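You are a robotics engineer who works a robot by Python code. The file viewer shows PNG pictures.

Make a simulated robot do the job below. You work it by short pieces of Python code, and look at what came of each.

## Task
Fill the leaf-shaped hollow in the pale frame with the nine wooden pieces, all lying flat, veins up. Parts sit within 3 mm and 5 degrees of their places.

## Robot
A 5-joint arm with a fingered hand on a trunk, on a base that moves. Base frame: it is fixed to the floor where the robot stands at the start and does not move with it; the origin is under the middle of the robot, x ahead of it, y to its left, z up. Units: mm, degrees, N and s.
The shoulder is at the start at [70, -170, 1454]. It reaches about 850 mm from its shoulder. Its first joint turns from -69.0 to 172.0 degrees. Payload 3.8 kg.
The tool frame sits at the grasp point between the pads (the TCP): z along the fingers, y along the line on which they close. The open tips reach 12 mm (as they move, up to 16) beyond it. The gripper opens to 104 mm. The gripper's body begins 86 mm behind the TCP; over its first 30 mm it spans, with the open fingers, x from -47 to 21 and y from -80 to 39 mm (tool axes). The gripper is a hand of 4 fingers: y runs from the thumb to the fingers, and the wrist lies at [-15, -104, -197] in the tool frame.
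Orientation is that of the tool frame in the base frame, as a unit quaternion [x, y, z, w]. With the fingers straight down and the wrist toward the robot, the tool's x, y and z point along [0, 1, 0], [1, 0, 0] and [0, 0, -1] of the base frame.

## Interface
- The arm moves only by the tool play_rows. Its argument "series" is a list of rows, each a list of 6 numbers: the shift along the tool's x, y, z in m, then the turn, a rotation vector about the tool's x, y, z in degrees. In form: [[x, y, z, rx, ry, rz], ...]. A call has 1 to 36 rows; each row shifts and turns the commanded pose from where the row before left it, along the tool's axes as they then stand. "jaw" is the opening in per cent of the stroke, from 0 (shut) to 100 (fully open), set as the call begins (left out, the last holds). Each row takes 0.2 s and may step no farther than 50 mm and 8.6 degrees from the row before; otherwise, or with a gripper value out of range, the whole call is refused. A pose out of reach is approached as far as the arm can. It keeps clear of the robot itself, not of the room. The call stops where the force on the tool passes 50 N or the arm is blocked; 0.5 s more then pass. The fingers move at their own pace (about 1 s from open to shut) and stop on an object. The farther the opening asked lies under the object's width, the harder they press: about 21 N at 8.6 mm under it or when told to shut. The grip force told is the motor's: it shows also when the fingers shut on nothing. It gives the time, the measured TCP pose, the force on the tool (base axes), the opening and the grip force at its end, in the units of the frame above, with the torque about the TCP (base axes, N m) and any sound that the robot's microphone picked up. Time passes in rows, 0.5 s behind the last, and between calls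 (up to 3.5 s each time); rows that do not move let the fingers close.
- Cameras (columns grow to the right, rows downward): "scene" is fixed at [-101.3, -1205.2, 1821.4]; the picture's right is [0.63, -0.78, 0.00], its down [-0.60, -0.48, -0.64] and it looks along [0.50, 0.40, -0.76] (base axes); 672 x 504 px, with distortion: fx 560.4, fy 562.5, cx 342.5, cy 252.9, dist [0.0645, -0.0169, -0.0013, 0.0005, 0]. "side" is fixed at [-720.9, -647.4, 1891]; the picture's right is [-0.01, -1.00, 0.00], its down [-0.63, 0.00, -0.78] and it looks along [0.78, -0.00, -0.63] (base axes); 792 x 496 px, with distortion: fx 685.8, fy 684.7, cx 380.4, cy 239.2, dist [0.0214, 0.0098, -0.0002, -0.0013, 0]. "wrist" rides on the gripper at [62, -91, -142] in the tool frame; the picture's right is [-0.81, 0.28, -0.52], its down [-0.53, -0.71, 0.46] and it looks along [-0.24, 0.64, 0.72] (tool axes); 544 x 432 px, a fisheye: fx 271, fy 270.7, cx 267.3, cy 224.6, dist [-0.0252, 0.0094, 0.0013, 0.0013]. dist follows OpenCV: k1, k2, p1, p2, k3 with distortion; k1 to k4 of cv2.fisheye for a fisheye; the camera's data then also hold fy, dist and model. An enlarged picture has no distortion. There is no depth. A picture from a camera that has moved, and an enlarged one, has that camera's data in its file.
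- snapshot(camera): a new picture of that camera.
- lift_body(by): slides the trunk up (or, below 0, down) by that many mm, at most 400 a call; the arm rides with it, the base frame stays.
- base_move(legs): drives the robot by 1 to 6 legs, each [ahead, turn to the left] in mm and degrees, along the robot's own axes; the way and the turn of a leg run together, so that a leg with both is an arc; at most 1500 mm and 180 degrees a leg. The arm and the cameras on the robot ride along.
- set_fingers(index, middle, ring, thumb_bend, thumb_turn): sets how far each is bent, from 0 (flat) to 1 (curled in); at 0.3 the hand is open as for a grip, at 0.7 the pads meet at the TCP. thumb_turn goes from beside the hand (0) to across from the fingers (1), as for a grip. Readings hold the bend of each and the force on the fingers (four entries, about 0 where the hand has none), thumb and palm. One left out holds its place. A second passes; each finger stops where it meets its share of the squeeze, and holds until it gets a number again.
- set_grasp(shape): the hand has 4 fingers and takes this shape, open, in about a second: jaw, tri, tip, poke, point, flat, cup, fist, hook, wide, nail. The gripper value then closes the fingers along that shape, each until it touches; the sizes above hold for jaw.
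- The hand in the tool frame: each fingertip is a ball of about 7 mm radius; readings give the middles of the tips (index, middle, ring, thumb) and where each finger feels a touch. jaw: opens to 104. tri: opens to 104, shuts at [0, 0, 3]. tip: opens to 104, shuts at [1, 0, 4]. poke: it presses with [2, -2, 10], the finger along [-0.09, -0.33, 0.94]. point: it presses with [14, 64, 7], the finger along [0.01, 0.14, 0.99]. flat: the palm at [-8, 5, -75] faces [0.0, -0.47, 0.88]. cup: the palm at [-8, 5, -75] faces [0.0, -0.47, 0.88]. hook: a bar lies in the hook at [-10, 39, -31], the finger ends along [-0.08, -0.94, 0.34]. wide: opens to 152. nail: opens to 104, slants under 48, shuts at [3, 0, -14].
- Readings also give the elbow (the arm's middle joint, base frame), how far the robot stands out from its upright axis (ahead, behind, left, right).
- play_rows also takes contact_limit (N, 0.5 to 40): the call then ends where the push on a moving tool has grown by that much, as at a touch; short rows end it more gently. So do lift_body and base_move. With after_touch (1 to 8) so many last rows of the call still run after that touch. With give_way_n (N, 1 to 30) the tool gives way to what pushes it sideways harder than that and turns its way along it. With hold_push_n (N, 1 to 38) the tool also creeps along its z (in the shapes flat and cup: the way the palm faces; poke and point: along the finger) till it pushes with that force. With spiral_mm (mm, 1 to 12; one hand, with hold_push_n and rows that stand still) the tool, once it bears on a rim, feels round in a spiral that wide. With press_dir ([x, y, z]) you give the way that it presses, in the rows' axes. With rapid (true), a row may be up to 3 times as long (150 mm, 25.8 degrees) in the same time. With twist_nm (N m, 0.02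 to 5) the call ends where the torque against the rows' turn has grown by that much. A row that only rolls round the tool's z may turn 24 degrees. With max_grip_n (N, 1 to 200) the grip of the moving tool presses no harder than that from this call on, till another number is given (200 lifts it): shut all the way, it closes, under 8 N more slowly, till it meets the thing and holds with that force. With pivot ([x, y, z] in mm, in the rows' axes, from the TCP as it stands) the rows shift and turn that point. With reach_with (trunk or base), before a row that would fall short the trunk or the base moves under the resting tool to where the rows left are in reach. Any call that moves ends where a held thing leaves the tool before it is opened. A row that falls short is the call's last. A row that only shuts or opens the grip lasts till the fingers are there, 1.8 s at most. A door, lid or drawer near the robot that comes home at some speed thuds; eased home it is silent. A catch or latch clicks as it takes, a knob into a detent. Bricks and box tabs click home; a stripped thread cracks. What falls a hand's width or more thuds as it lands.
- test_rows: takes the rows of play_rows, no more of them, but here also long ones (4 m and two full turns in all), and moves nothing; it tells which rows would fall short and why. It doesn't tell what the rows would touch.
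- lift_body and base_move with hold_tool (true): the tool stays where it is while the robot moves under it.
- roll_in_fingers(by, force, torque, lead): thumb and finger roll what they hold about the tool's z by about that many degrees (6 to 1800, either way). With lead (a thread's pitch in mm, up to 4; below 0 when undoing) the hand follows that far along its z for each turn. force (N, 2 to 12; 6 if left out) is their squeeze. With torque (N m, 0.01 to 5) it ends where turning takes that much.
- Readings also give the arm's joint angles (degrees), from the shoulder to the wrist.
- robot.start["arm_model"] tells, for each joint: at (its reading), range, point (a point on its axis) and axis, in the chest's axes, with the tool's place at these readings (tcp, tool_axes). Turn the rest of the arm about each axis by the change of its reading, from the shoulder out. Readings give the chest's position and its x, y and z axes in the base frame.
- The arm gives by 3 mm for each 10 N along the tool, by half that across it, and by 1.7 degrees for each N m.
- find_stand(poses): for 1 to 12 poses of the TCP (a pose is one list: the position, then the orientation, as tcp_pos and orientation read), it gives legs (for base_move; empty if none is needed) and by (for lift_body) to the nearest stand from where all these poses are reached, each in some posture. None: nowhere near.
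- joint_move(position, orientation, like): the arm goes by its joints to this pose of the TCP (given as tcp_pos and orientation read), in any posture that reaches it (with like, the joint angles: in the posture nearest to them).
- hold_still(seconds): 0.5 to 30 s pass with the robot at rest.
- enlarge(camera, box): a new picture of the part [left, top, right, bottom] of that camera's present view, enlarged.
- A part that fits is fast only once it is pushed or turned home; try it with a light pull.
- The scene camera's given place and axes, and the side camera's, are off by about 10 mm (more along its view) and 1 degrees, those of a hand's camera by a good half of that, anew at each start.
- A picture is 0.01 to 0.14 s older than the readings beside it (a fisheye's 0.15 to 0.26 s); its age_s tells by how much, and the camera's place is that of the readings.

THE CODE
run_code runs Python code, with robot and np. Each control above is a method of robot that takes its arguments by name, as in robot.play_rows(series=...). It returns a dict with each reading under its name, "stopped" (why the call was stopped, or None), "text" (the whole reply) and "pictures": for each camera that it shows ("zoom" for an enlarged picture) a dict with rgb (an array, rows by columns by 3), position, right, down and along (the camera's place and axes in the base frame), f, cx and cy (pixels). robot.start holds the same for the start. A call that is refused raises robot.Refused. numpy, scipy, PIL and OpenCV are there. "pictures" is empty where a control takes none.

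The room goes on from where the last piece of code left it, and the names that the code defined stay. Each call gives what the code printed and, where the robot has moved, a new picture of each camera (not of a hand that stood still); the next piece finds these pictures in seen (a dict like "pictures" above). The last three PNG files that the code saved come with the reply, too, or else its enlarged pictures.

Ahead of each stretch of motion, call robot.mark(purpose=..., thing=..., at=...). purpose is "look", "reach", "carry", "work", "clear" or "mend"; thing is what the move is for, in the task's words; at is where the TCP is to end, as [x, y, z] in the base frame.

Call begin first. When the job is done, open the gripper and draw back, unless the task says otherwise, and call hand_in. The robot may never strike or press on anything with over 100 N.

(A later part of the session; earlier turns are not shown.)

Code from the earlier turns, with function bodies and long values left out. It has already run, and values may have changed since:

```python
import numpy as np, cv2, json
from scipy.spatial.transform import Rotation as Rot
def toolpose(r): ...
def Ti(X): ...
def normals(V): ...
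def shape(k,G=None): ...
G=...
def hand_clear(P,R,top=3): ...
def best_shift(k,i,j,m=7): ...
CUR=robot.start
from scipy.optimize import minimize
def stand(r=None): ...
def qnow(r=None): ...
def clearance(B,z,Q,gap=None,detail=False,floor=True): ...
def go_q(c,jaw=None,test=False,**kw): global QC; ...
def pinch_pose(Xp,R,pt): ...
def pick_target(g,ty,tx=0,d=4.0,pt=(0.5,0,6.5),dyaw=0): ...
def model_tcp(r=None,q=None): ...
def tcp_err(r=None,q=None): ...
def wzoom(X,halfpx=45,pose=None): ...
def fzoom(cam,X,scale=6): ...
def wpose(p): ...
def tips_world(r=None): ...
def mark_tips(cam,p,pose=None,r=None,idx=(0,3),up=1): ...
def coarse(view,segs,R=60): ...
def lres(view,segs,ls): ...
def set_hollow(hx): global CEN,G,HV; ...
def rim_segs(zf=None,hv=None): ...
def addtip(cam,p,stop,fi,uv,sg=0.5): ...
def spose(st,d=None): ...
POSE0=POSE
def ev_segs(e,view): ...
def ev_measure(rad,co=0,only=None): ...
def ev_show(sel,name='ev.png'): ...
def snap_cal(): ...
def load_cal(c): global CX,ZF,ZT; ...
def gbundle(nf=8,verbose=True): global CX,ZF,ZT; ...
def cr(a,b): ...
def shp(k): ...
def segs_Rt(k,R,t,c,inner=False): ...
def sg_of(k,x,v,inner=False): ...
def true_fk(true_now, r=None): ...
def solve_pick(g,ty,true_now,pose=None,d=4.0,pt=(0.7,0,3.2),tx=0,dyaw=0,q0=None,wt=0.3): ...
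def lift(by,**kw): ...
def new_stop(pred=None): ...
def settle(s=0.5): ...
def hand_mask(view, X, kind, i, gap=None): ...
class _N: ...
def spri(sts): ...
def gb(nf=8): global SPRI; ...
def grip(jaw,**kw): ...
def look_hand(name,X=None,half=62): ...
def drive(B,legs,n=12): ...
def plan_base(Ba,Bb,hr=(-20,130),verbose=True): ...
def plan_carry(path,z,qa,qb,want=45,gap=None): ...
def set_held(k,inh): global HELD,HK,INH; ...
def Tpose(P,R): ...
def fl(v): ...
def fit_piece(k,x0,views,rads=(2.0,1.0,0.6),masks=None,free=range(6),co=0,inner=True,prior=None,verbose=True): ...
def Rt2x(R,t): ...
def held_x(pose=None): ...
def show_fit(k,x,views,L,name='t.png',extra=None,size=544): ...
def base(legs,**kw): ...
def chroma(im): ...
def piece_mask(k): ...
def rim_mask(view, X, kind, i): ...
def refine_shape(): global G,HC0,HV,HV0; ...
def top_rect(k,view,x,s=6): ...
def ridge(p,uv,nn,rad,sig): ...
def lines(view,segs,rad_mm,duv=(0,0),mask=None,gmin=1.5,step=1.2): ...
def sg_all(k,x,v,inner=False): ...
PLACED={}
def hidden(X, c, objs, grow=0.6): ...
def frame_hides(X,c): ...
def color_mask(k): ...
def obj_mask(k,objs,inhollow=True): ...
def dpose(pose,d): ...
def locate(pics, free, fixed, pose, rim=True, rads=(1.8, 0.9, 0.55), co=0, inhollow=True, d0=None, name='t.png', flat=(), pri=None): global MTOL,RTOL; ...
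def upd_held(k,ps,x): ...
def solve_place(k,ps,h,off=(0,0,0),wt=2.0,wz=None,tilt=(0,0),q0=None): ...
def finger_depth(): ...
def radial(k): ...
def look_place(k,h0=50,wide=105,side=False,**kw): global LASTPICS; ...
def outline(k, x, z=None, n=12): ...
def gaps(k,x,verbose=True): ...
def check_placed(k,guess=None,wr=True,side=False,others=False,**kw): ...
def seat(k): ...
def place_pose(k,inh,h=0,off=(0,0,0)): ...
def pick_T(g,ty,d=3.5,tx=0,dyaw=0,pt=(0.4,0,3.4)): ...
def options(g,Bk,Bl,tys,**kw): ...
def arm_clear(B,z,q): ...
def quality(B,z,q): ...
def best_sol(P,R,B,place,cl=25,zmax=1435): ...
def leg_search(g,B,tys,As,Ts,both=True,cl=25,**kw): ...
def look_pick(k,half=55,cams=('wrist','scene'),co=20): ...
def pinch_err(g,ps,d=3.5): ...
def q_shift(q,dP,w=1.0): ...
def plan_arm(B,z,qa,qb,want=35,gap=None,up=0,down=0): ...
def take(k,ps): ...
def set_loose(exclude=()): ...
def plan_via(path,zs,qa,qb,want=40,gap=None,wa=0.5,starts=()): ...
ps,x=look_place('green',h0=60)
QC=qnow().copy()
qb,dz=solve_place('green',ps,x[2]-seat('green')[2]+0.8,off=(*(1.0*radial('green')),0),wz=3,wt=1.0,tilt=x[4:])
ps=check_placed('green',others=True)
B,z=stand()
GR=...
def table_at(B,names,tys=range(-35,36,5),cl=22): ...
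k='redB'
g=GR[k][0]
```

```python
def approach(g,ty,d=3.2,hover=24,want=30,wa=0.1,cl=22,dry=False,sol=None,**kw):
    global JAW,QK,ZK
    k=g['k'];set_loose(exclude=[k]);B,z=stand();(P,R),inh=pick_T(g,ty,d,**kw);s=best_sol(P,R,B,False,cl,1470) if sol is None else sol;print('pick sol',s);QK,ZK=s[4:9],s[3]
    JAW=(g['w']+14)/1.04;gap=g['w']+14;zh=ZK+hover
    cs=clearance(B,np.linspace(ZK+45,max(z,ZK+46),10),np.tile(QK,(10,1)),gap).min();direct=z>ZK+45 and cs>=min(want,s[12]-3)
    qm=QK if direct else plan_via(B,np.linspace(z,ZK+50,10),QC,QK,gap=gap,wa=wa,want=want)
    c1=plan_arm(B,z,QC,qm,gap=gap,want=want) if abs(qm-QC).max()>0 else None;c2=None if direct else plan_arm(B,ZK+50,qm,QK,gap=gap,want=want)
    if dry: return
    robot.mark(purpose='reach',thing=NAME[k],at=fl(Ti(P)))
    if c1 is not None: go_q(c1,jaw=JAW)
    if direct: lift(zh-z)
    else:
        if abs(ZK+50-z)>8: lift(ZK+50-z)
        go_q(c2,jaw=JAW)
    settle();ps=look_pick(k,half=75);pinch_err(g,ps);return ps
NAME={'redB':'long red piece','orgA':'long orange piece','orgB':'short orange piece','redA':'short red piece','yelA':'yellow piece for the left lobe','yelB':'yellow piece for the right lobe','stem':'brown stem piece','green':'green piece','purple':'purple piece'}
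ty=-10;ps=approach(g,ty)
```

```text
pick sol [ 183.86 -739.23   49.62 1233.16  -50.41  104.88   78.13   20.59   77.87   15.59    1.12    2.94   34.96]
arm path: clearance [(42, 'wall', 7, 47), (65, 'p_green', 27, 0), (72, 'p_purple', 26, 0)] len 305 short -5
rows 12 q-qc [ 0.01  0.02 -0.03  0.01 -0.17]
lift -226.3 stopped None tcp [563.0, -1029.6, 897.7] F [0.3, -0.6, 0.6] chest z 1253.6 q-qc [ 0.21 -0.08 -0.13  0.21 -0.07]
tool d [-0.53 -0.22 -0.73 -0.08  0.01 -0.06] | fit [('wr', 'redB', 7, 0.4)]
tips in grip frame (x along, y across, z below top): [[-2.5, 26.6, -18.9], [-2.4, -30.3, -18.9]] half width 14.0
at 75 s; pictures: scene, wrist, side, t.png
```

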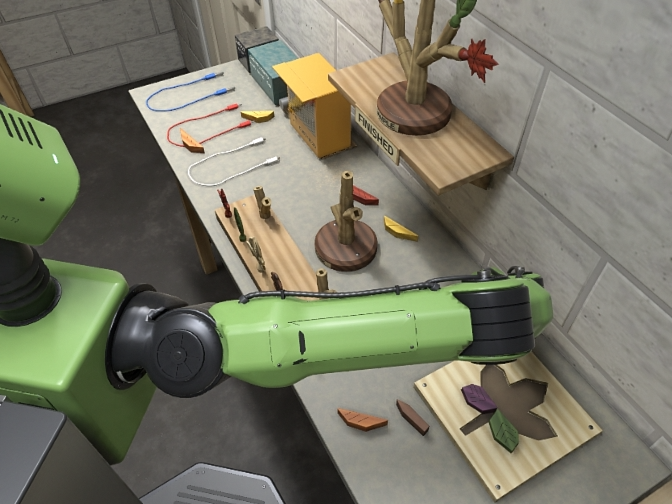

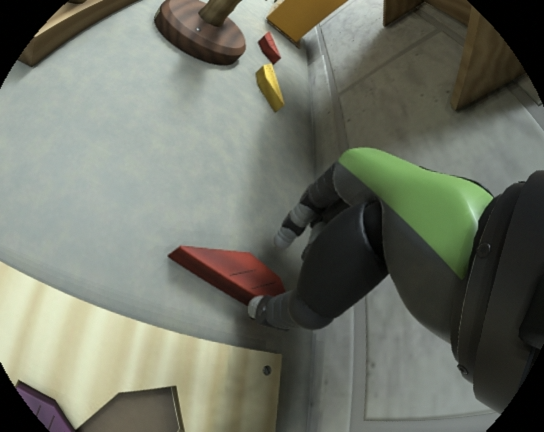

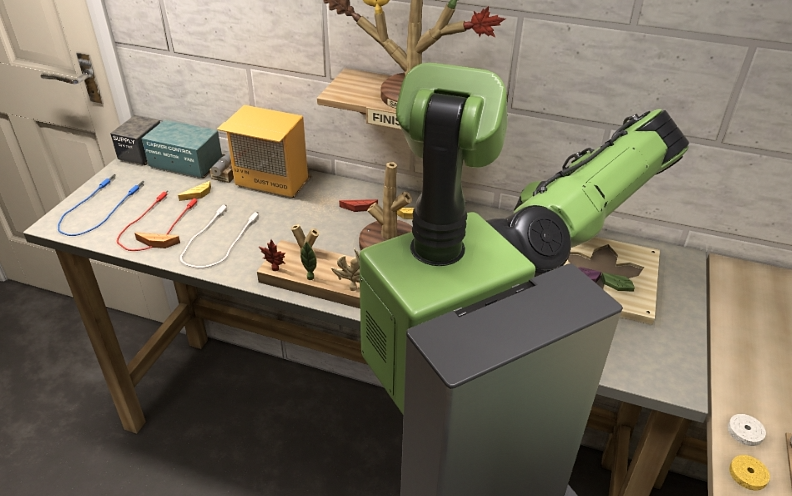

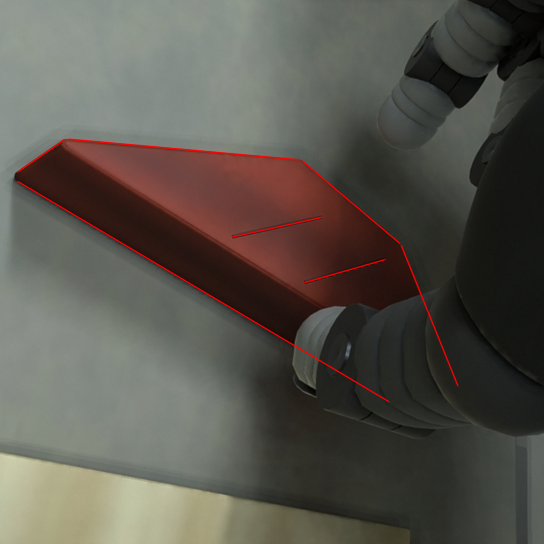

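```python
def survey(cams=('scene',),wrist=False,flat=True,**kw):
    X=np.r_[G[:2],ZF+10]+np.r_[10,-5,0];pics=[(c_,fzoom(c_,X,5.0)) for c_ in cams]
    if wrist: pics.append(('wrist',wzoom(X,100)))
    ps,ob=locate(pics,dict(PLACED),{},toolpose(CUR),flat=tuple(PLACED) if flat else (),**kw);PLACED.update(ob)
    for k_ in PLACED: gaps(k_,PLACED[k_])
survey(name='s.png')
lift(-22.1);settle();ps=look_pick('redB',half=70,co=0);pinch_err(g,ps);take('redB',ps)
```

```text
tool d [0. 0. 0. 0. 0. 0.] | fit [('sc', 'purple', 10, 0.5), ('sc', 'green', 11, 0.7)]
   purple vs slot [ 0.49 -0.58 -0.    0.25 -0.    0.  ] sd [0.05 0.05 0.05 0.14 0.03 0.03]
   green vs slot [-0.27  0.13  0.    0.23  0.   -0.  ] sd [0.06 0.04 0.05 0.13 0.03 0.03]
  gaps purple {'frame': [1.06, 1.11, 0.66, 0.41], 'notch': [1.18, 0.41], 'green': 1.84}
  gaps green {'frame': [0.85, 0.69, 0.36, 0.28], 'notch': [0.96, 0.33], 'purple': 1.84}
lift -22.1 stopped None tcp [562.0, -1029.9, 876.2] F [-0.6, -0.9, -0.3] chest z 1232.8 q-qc [ 0.11 -0.08 -0.13  0.21 -0.07]
tool d [ 0.55 -0.93  0.46 -0.03 -0.04 -0.07] | fit [('wr', 'redB', 5, 0.5)]
tips in grip frame (x along, y across, z below top): [[-2.5, 26.1, 3.4], [-2.3, -30.8, 3.3]] half width 14.0
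{'stopped': None, 'contact_force': [-1.3, 1.1, 0.6], 'finger_gap': 24.7, 'grasp_force': 8.4, 'fingertips': [[1.1, 17.3, 3.0], [-7.9, -4.0, -53.1], [-24.9, -7.6, -60.5], [-0.5, -21.2, 2.6]], 'finger forces': [7.4, 0.0, 0.0, 0.1, 7.3, 0.0]}
[[1.5, 13.7, 4.6], None, None, [0.9, -16.2, 2.7]]
at 78 s; pictures: scene, wrist, side, s.png, t.png
```

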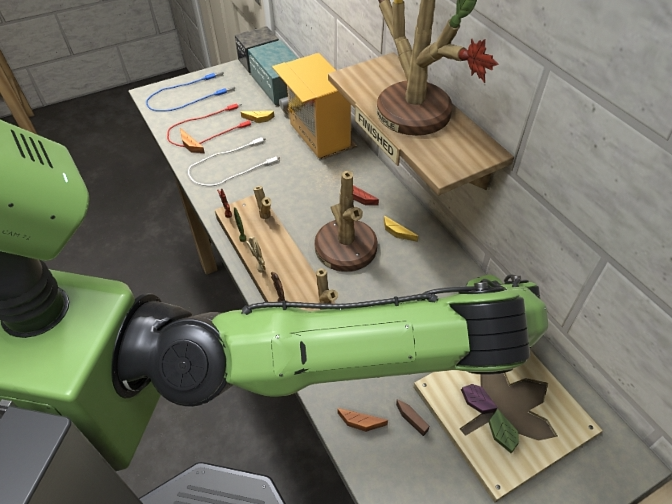

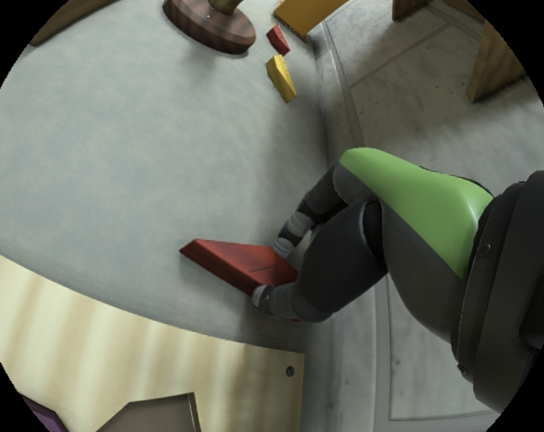

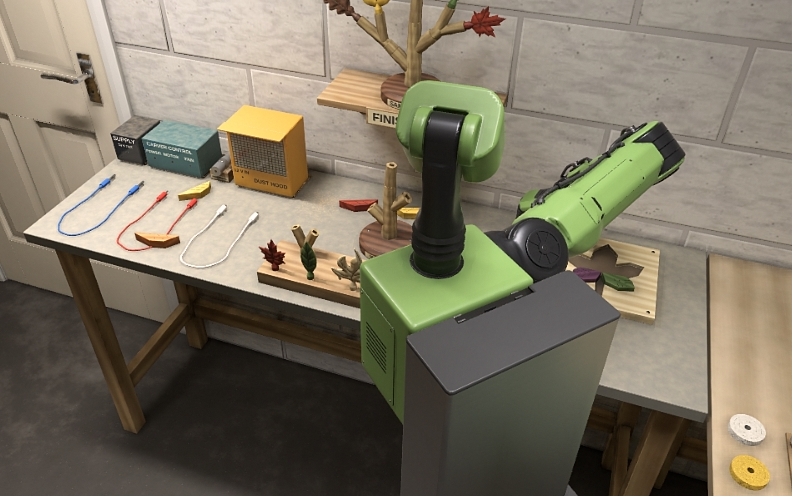

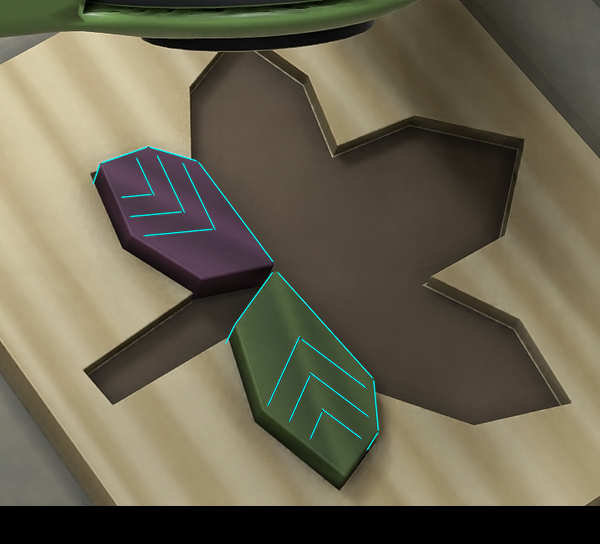

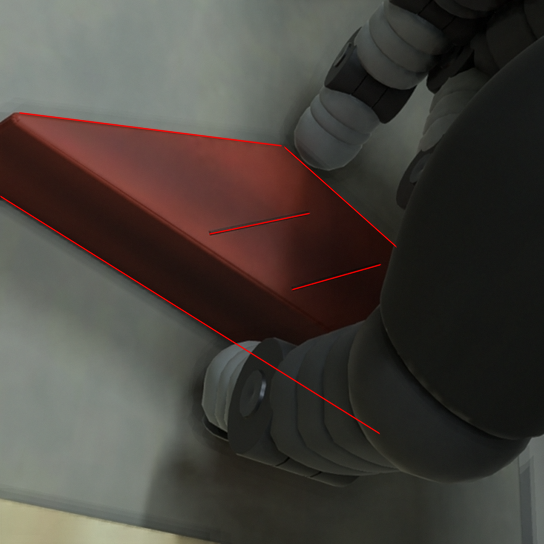

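```python
def inhand_on_table(k,half=85):
    settle();pose=toolpose(CUR);pics=[('wrist',wzoom(POSE0[k][:3]-[0,0,8],half)),('wrist',wzoom(POSE0[k][:3]-[0,0,8],50))]
    d0=np.r_[ps[0]-pose[0],np.degrees(Rot.from_matrix(ps[1]@pose[1].T).as_rotvec())]
    p2,ob=locate(pics,{k:POSE0[k]},{},ps,rim=False,inhollow=False,flat=(k,),co=25,name='h.png');upd_held(k,p2,ob[k]);print('fingers in piece frame',finger_depth().round(1).tolist())
def mingap(k,x):
    g_=gaps(k,x,False);return np.array(g_['frame']+g_['notch']+[g_.get(k2,3.5) for k2 in PLACED if k2!=k])
def best_insert(k,lim=1.8,cap=1.5):
    f=lambda u:np.r_[np.maximum(cap-mingap(k,seat(k)+[u[0],u[1],0,u[2],0,0]),0)**1.5*3,u*[.25,.25,.4]]
    o=minimize(lambda u:(f(u)**2).sum(),np.zeros(3),method='Nelder-Mead',options={'initial_simplex':np.vstack([np.zeros(3),np.eye(3)*.7]),'xatol':.03,'fatol':.003,'maxfev':200});print('insert at',o.x,end='');gaps(k,seat(k)+[o.x[0],o.x[1],0,o.x[2],0,0]);return o.x
def snug(k,gap=0.0):
    N=normals(shape(k))[[1,2]];return np.linalg.solve(N,[G[2]-gap]*2)
def carry(k,off,hover=45,want=30,wa=0.5,cl=12,dry=False):
    set_loose();B,z=stand();s=best_sol(*Tpose(*place_pose(k,INH,0,off)),B,True,-30,1460);print('place sol',s);qpl,zpl=s[4:9],s[3];zh=min(max(zpl+hover,min(z+35,zpl+120)),1484)
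    n=10;cs=clearance(B,np.linspace(z+35,max(zh,z+36),n),np.tile(QC,(n,1))).min()
    if zh>z+25 and cs>=min(want,clearance(B,z+35,QC[None])[0]-2): qm=QC;c1=None
    else: qm=plan_via(B,np.linspace(z,zh,10),QC,qpl,want=want,wa=wa);c1=plan_arm(B,z,QC,qm,up=45,want=want)
    c2=plan_arm(B,zh,qm,qpl,want=want)
    if dry: return
    robot.mark(purpose='carry',thing=NAME[k],at=fl(place_pose(k,INH,4)[0]))
    if c1 is not None: go_q(c1)
    if abs(zh-z)>5: lift(zh-z)
    go_q(c2);settle()
inhand_on_table('redB');off=best_insert('redB');print('snug',snug('redB'))
carry('redB',off);ps,x=look_place('redB',h0=75,co=12,pri=[2,2,1.5,1.5,1,1]);print(finger_depth())
```

```text
tool d [ 0.02  0.04 -0.42 -0.03 -0.09 -0.  ] | fit [('wr', 'redB', 6, 0.7), ('wr', 'redB', 6, 0.8)]
   redB pose [  558.51 -1032.99   874.27    -9.1      0.       0.  ] sd [0.62 0.6  0.05 0.17 0.03 0.03]
in-hand [ 1.11 -4.36 -0.55] change [-0.45 -3.09 -0.36] [-0.06  0.09 -0.52]
fingers in piece frame [[10.0, 19.2, -3.4], [-5.4, -16.1, -2.9]]
insert at [-0.58 -0.61 -0.01]  gaps redB {'frame': [1.45, 1.47], 'notch': [3.24, 1.47]}
snug [0.5  0.48]
place sol [ 184.73 -739.53   49.62 1303.54  -54.38   88.23   60.23   43.66   53.55   11.62    1.1     4.34   53.22]
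arm path: clearance [(30, 'wall', 31, 0), (36, 'p_purple', 30, 47), (40, 'p_green', 30, 47)] len 177 short 0
lift 115.7 stopped None tcp [562.7, -1030.6, 989.8] F [0.3, 0.1, -0.6] chest z 1346.5 q-qc [ 0.21 -0.18 -0.23  0.41 -0.17]
rows 7 q-qc [ 0.08 -0.13 -0.43  0.34 -0.15]
tool d [-1.11 -0.02 -0.89  0.1  -0.18  0.03] | fit [('wr', 'redB', 7, 0.6), ('wr', 'rim', 7, 0.8), ('wr', 'redB', 6, 1.4), ('wr', 'rim', 12, 1.2), ('wr', 'purple', 10, 0.8), ('wr', 'green', 10, 1.3)]
   redB vs slot [-1.05 -2.73 45.34 -0.26 -0.07 -0.08] sd [0.16 0.09 0.2  0.11 0.24 0.25]
in-hand [ 1.02 -4.16 -0.28] change [-0.09  0.2   0.27] [0.16 0.03 0.16]
[[ 10.31  19.1   -4.57]
 [ -7.04 -15.06  -3.08]]
at 83 s; pictures: scene, wrist, side, h.png, t.png
```

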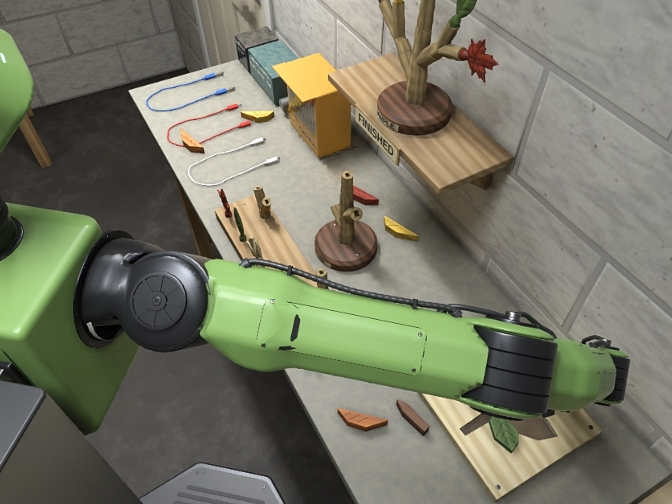

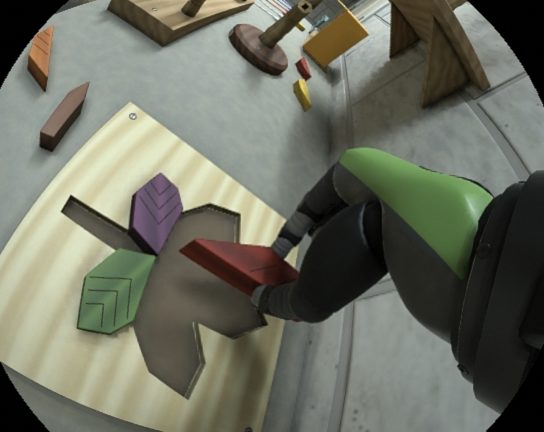

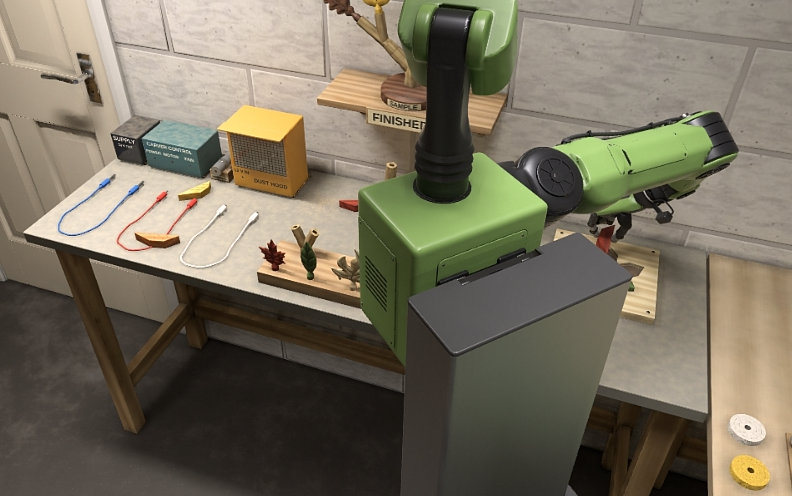

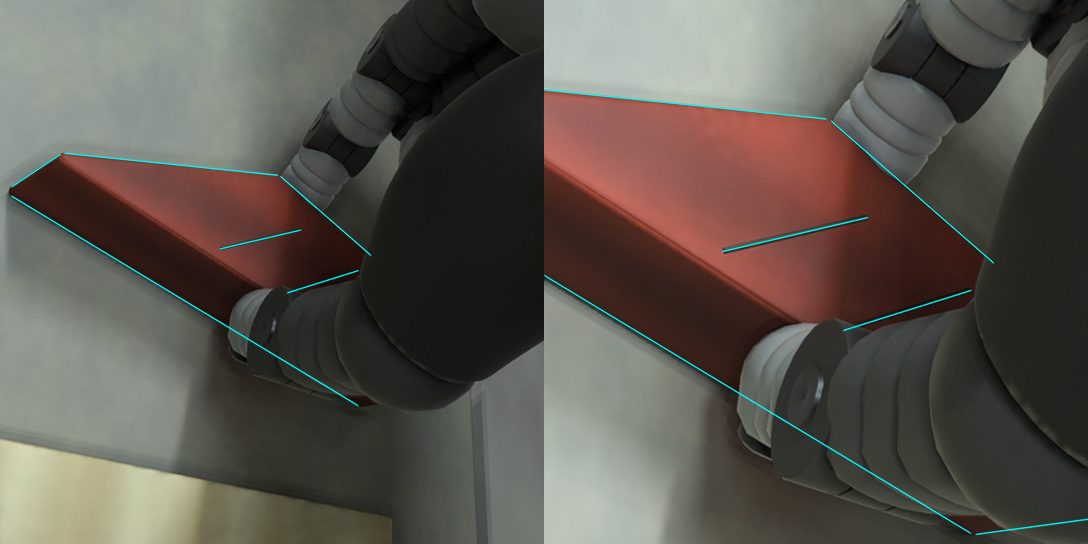

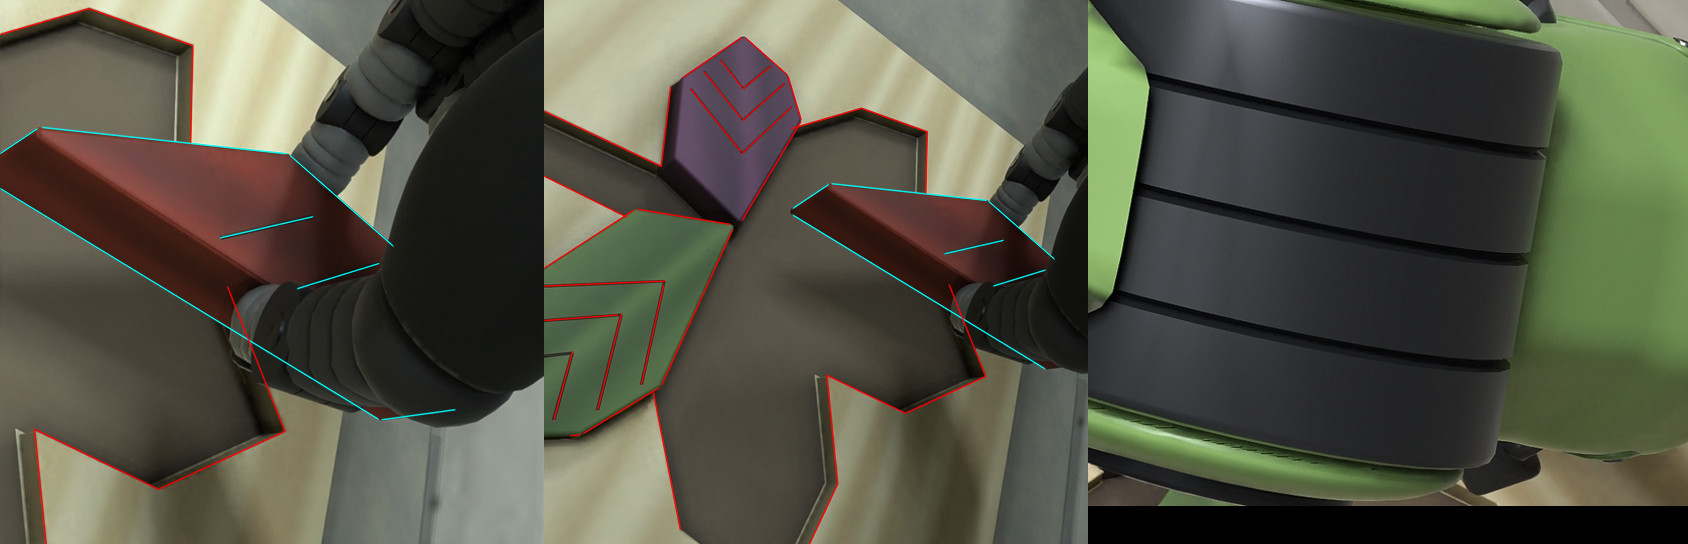

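```python
mg=mingap('redB',x);print(mg)
if mg.min()<0.9:
    qb,dz=solve_place('redB',ps,2.0,off=off);go_q([QC,qb])
else: dz=2.0-(x[2]-seat('redB')[2])
lift(dz,contact_limit=2.5);r=settle();print(r.get('mean force'));ps,x=look_place('redB',h0=75,side=True,pri=[2,2,1.5,1.5,1,1]);gaps('redB',x)
```

```text
[0.17 2.84 3.3  3.61 3.5  3.5 ]
place: dq [-0.03  0.2   0.24 -0.03  0.06] dz -43.7 left [-0.  0.  0. -0. -0. -0.] h after rows 45.7
rows 2 q-qc [ 0.02 -0.13 -0.07 -0.03 -0.31]
lift -43.7 stopped None tcp [473.1, -1165.0, 888.0] F [0.8, -0.3, 0.1] chest z 1305.4 q-qc [ 0.02 -0.03 -0.27  0.27 -0.31]
[0.36, -0.31, -0.47]
tool d [ 0.11  0.17 -0.32  0.23 -0.19  0.04] | fit [('wr', 'redB', 6, 0.9), ('wr', 'rim', 5, 0.8), ('wr', 'purple', 1, 4.4), ('wr', 'redB', 6, 0.7), ('wr', 'rim', 11, 1.3), ('wr', 'purple', 10, 2.0), ('wr', 'green', 8, 1.2), ('si', 'redB', 7, 0.8)]
   redB vs slot [-0.34 -1.29  1.85  1.48 -0.37 -0.45] sd [0.07 0.03 0.07 0.06 0.19 0.14]
in-hand [ 0.39 -4.34 -0.42] change [-0.63 -0.18 -0.14] [-0.01 -0.5  -1.27]
  gaps redB {'frame': [0.26, 1.24], 'notch': [2.47, 2.32]}
at 87 s; pictures: scene, wrist, side
```

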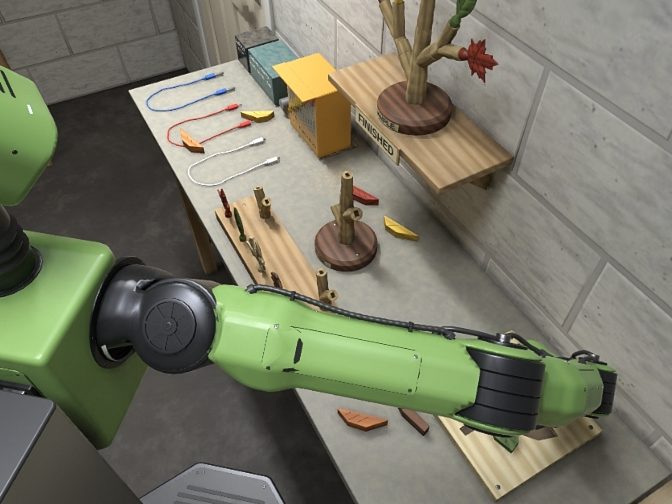

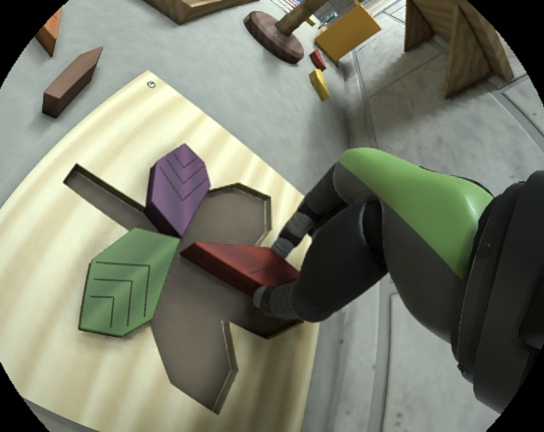

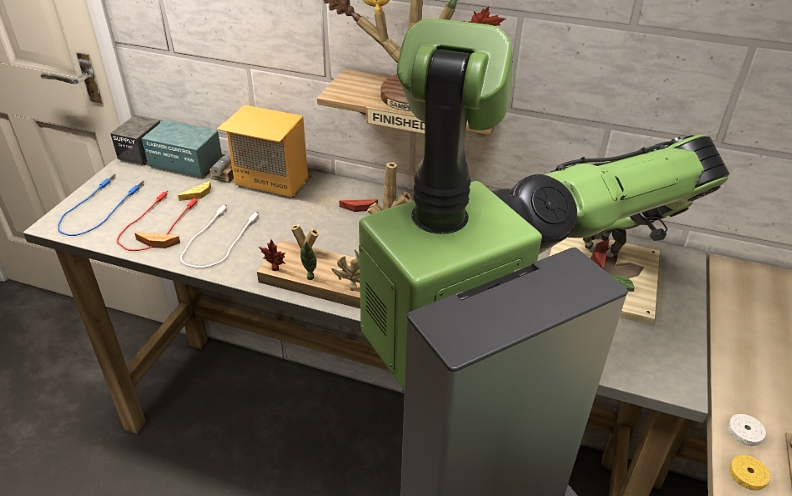

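View /workdir/runs/start0/t.png

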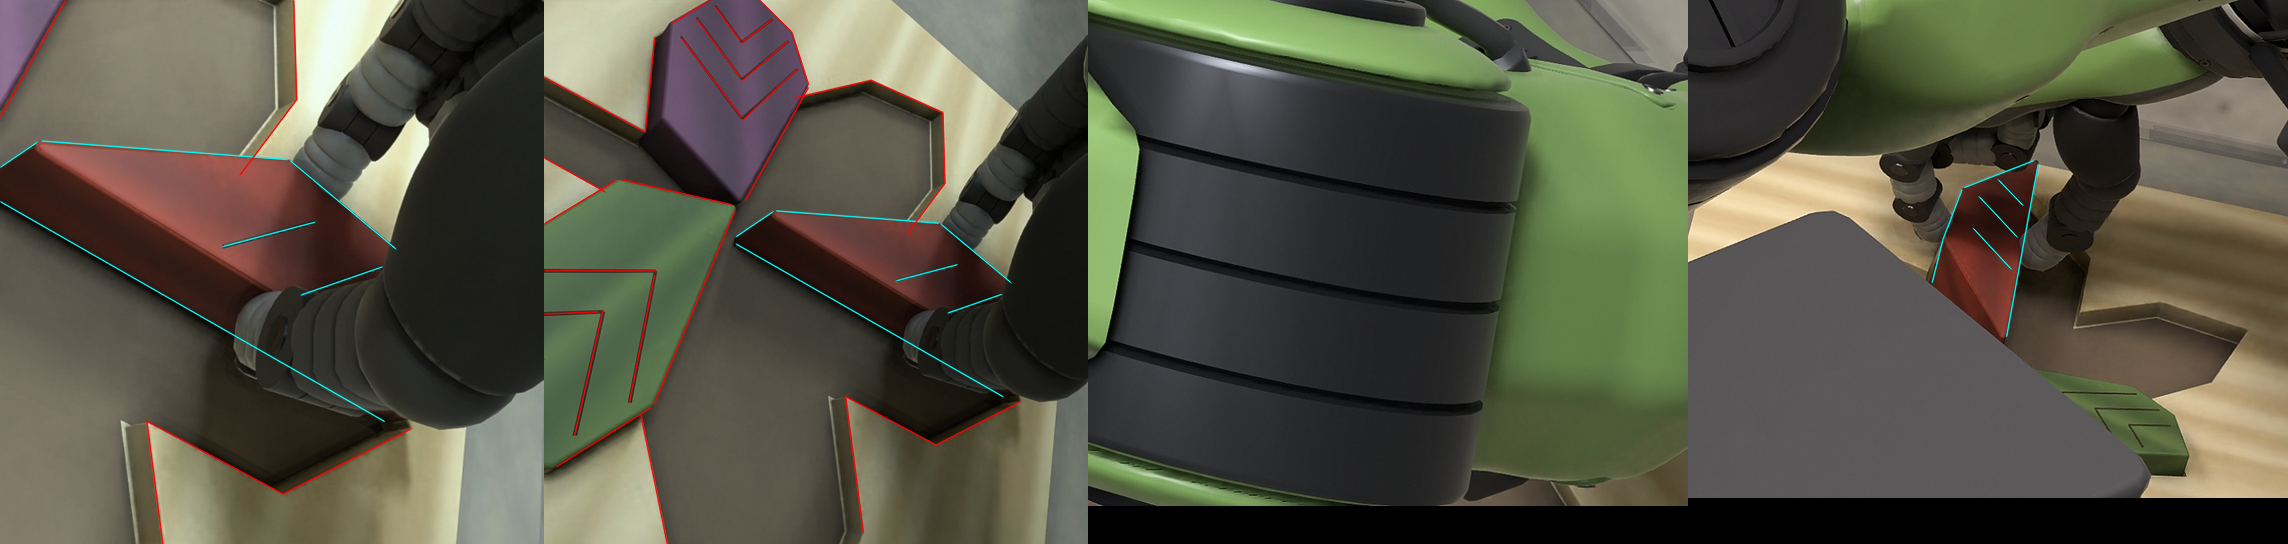

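```python
def hgt(k,x): return x[2]-seat(k)[2]
qb,dz=solve_place('redB',ps,1.2,off=(*snug('redB',-0.25),0),wz=3,wt=1.0);go_q([QC,qb]);r=settle();print(r.get('mean force'))
ps,x=look_place('redB',h0=75,pri=[2,2,1.5,1.5,1,1]);gaps('redB',x)
```

```text
place: dq [ 0.19 -0.03  0.46 -0.92  1.51] dz -0.0 left [-0.    0.    0.   -0.   -0.02 -0.04] h after rows 1.2
rows 2 q-qc [ 0.02 -0.1  -0.23  0.19 -0.12]
[-0.56, -2.06, 0.21]
tool d [-0.16  0.18 -0.88  0.14 -0.12 -0.04] | fit [('wr', 'redB', 6, 0.7), ('wr', 'rim', 5, 1.1), ('wr', 'purple', 1, 4.5), ('wr', 'redB', 6, 0.7), ('wr', 'rim', 11, 1.3), ('wr', 'purple', 10, 2.0), ('wr', 'green', 8, 1.2)]
   redB vs slot [-0.02  0.46  0.98 -0.53 -0.41  0.15] sd [0.16 0.08 0.19 0.12 0.26 0.25]
in-hand [ 0.66 -4.63 -0.57] change [ 0.28 -0.29 -0.15] [ 0.57 -0.16  0.22]
  gaps redB {'frame': [0.69, 0.35], 'notch': [3.31, 0.39]}
at 89 s; pictures: scene, wrist, side, t.png
```

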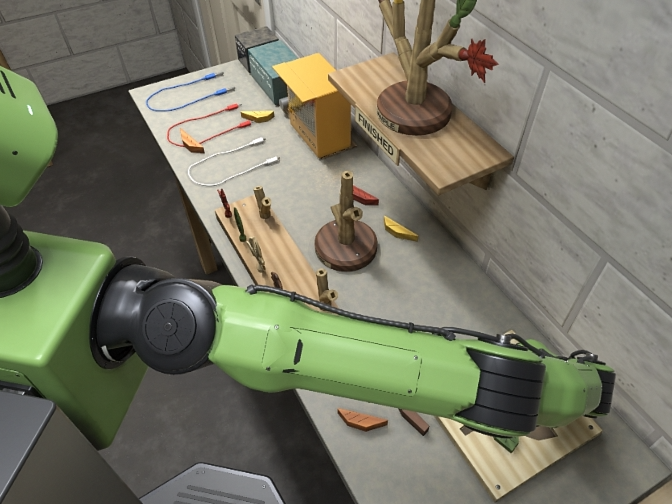

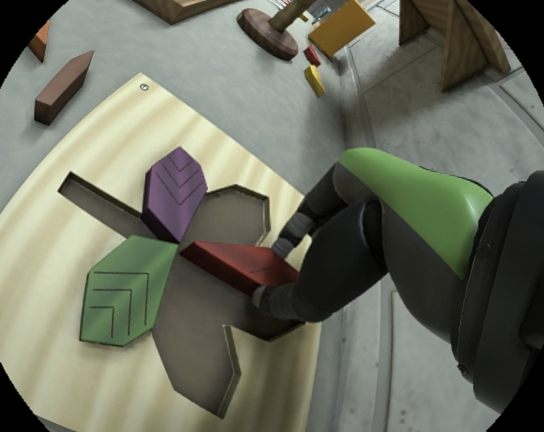

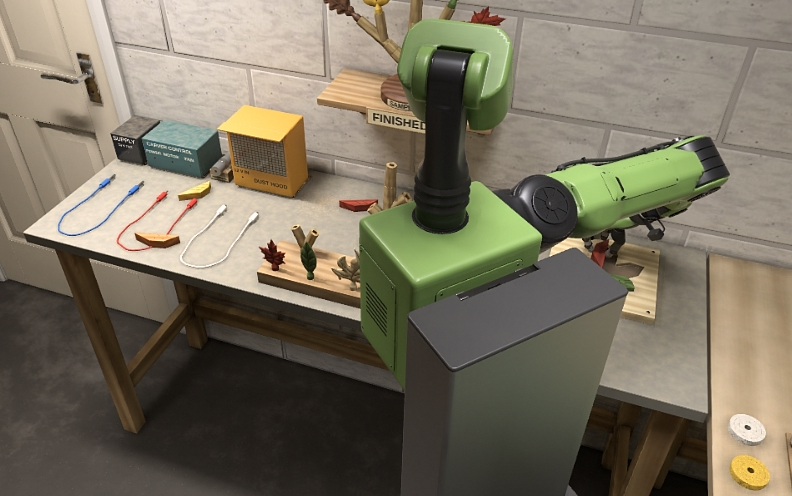

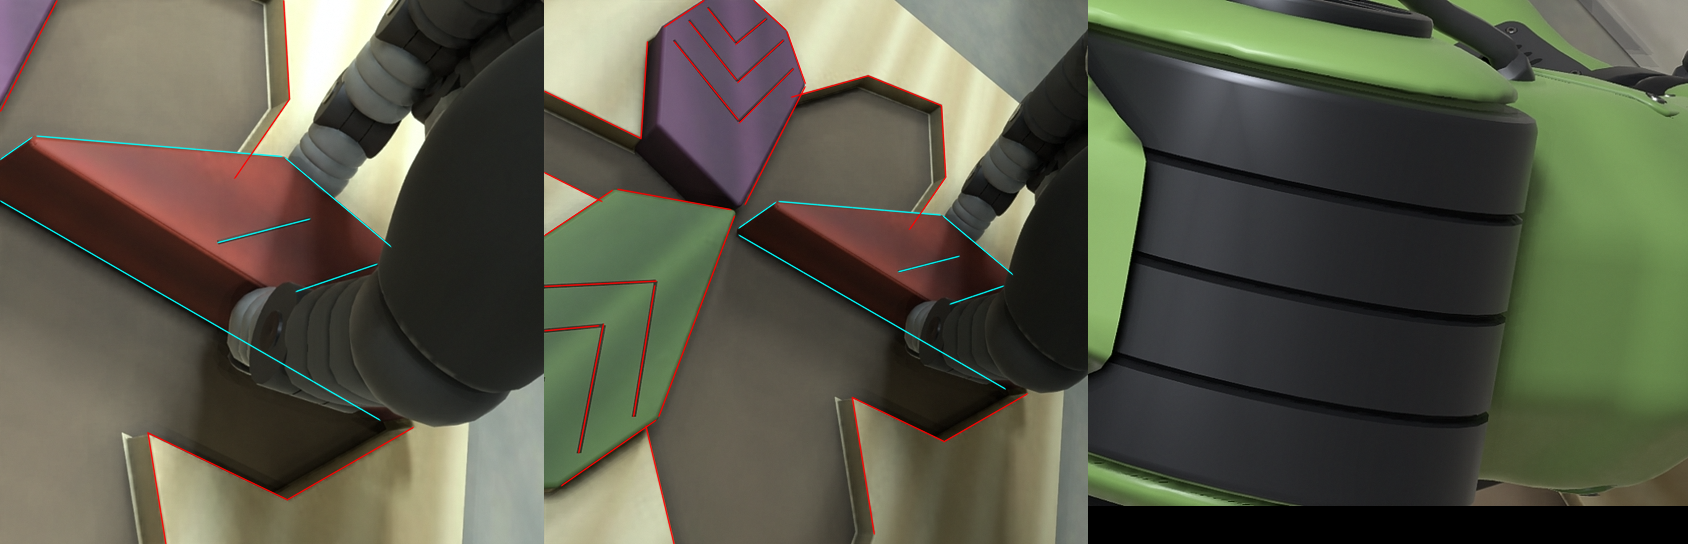

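```python
def release(k,w,rise,extra=7):
    robot.mark(purpose='clear',thing=NAME[k],at=fl(np.array(CUR['tcp_pos'])+[0,0,rise]));grip((w+extra)/1.04);set_held(None,None);lift(rise);settle()
xb=x.copy();B,z=stand()
# next: turn for the orange piece; see which trunk height that wants
PLACED['redB']=xb.copy();PLACED['redB'][2]=seat('redB')[2];set_loose(exclude=['orgB']);g2=GR['orgB'][0];B2=B+[0,0,-10];options(g2,B2,B2,[-8,-5,-2,0,3]);del PLACED['redB']
release('redB',g['w'],1410-z);ps=check_placed('redB',others=True,side=True,name=None);print('from release',PLACED['redB']-xb)
```

```text
-8 hand [(50, 'p_stem', 12), (121, 'rack', 13)]
    pick  [1375.91  -49.06   43.8   124.56  -39.16   34.71   16.94    2.53   21.12   49.97]
    place [1385.46    0.87   37.57   86.62  -84.06   72.1    30.94    1.45   15.72   37.61]
-5 hand [(48, 'p_stem', 12), (122, 'rack', 13)]
    pick  [1358.99  -52.08   51.48  126.88  -37.92   44.29   13.92    1.89   11.7    47.85]
    place [1404.82   -0.66   36.96   84.53  -78.45   74.78   36.55    1.33   15.47   36.93]
-2 hand [(46, 'p_stem', 12), (124, 'rack', 13)]
    pick  [1353.83  -54.03   56.44  126.7   -34.82   51.05   11.97    1.54    7.96   45.71]
    place [1421.17   -2.04   36.49   82.64  -73.13   77.34   41.87    1.24   15.46   36.21]
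0 hand [(44, 'p_stem', 12), (125, 'rack', 13)]
    pick  [1352.8   -55.03   58.95  126.03  -32.34   54.71   10.97    1.38    6.52   44.28]
    place [1430.53   -2.9    36.25   81.5   -69.73   79.     45.27    1.2    15.58   35.32]
3 hand [(42, 'p_stem', 12), (126, 'rack', 13)]
    pick  [1352.71  -56.23   61.94  124.63  -28.33   59.4     9.77    1.2     5.06   42.11]
    place [1442.37   -4.15   36.01   79.99  -64.85   81.47   50.15    1.16   15.9    33.25]
{'stopped': None, 'contact_force': [-0.2, -0.9, 0.9], 'finger_gap': 35.7, 'grasp_force': 0.1, 'fingertips': [[0.3, 25.2, 3.8], [-8.3, -4.3, -48.3], [-24.6, -5.7, -57.0], [0.1, -25.9, 3.0]], 'finger forces': [0.1, 0.0, 0.0, 0.0, 0.1, 0.0]}
lift 104.7 stopped None tcp [473.5, -1162.9, 990.6] F [0.4, 1.0, -0.2] chest z 1411.0 q-qc [ 0.02 -0.2  -0.03  0.09 -0.12]
tool d [-1.29 -0.42 -0.23  0.11 -0.08 -0.02] | fit [('wr', 'redB', 8, 1.2), ('wr', 'purple', 1, 0.9), ('wr', 'rim', 5, 1.7), ('wr', 'redB', 9, 1.6), ('wr', 'purple', 12, 1.2), ('wr', 'green', 11, 1.9), ('wr', 'rim', 13, 1.6), ('sc', 'redB', 4, 0.5), ('sc', 'purple', 9, 0.6), ('sc', 'green', 5, 0.9), ('si', 'green', 2, 0.4)]
   redB vs slot [-0.15  0.37  0.59 -0.13 -0.1  -0.08] sd [0.17 0.06 0.27 0.06 0.18 0.26]
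   purple vs slot [-0.06 -0.56  0.54 -0.29 -0.5   0.59] sd [0.08 0.06 0.16 0.11 0.31 0.3 ]
   green vs slot [-0.58  0.03  0.63  0.41  0.91 -0.7 ] sd [0.07 0.05 0.15 0.1  0.44 0.59]
  gaps redB {'frame': [0.63, 0.4], 'notch': [3.4, 0.42]}
from release [-0.13 -0.09 -0.39  0.4   0.31 -0.23]
at 93 s; pictures: scene, wrist, side, 230_zoom.png, 231_zoom.png, 232_zoom.png
```

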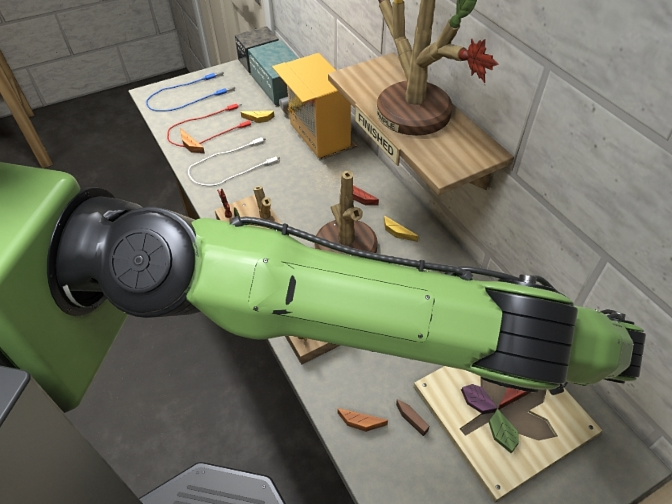

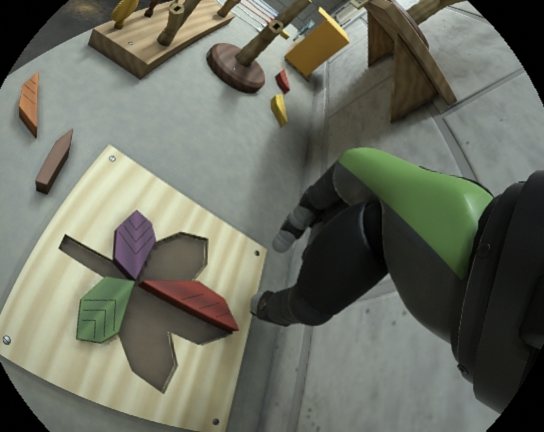

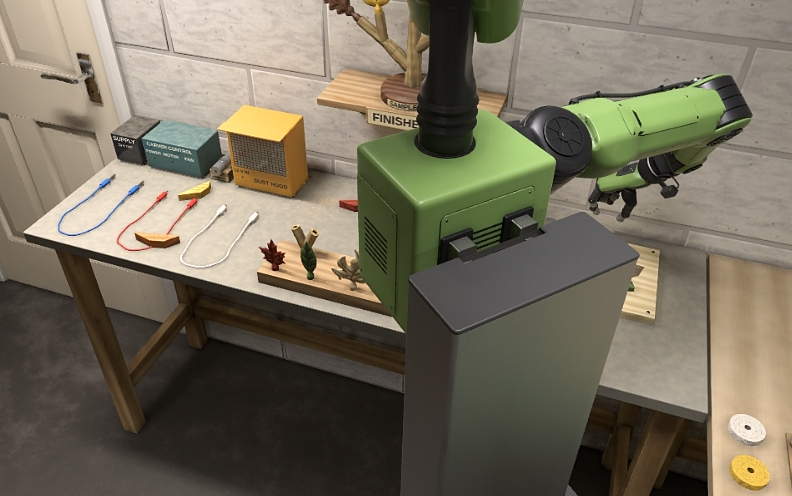

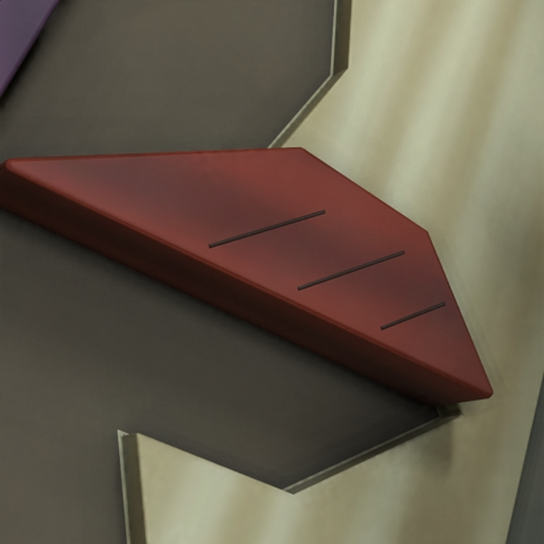

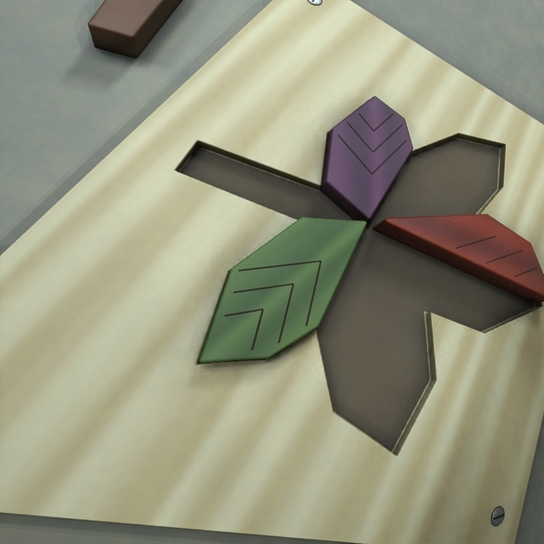

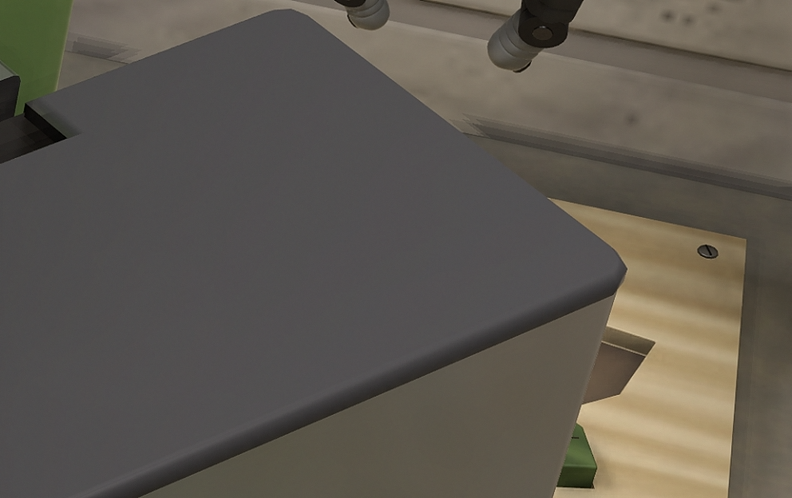

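```python
FLOOR=7.4
def flatten():
    for k_ in PLACED: PLACED[k_][4:]=0;PLACED[k_][2]=seat(k_)[2]
flatten();k='orgB';g=GR[k][0];ty=-2;set_loose(exclude=[k]);B,z=stand()
legs=[(0,-10)];path=drive(B,legs);print(clearance(path,z,np.tile(QC,(len(path),1)),None,True))
robot.mark(purpose='reach',thing=NAME[k],at=fl(Ti(pick_T(g,ty)[0][0])));base(legs)
ps=approach(g,ty,d=3.0)
```

```text
[(67, 'wall', 12, 0), (90, 'p_redB', 26, 3), (108, 'p_green', 26, 7)]
base: stopped None stand [ 185.99 -740.01   39.46] 1411.0 gap 36.0 clock 94.4 q-qc [ 0.02 -0.2  -0.13  0.19 -0.12]
pick sol [ 185.99 -740.01   39.46 1356.42  -54.13   55.64  126.52  -34.5    50.12   11.87    1.53    8.07   46.09]
arm path: clearance [(30, 'p_stem', 27, 34), (36, 'frame', 26, 33), (40, 'p_purple', 26, 21)] len 344 short 0
rows 11 q-qc [-0.07  0.16 -0.02 -0.    0.18]
lift -30.6 stopped None tcp [235.8, -977.1, 894.9] F [0.1, 0.3, -0.1] chest z 1379.1 q-qc [-0.07  0.36 -0.02  0.1   0.28]
tool d [-0.6   0.09 -0.04 -0.01 -0.05  0.05] | fit [('wr', 'orgB', 7, 0.4)]
tips in grip frame (x along, y across, z below top): [[-0.1, 23.6, -19.4], [-0.4, -27.5, -20.4]] half width 11.1
at 99 s; pictures: scene, wrist, side, t.png
```

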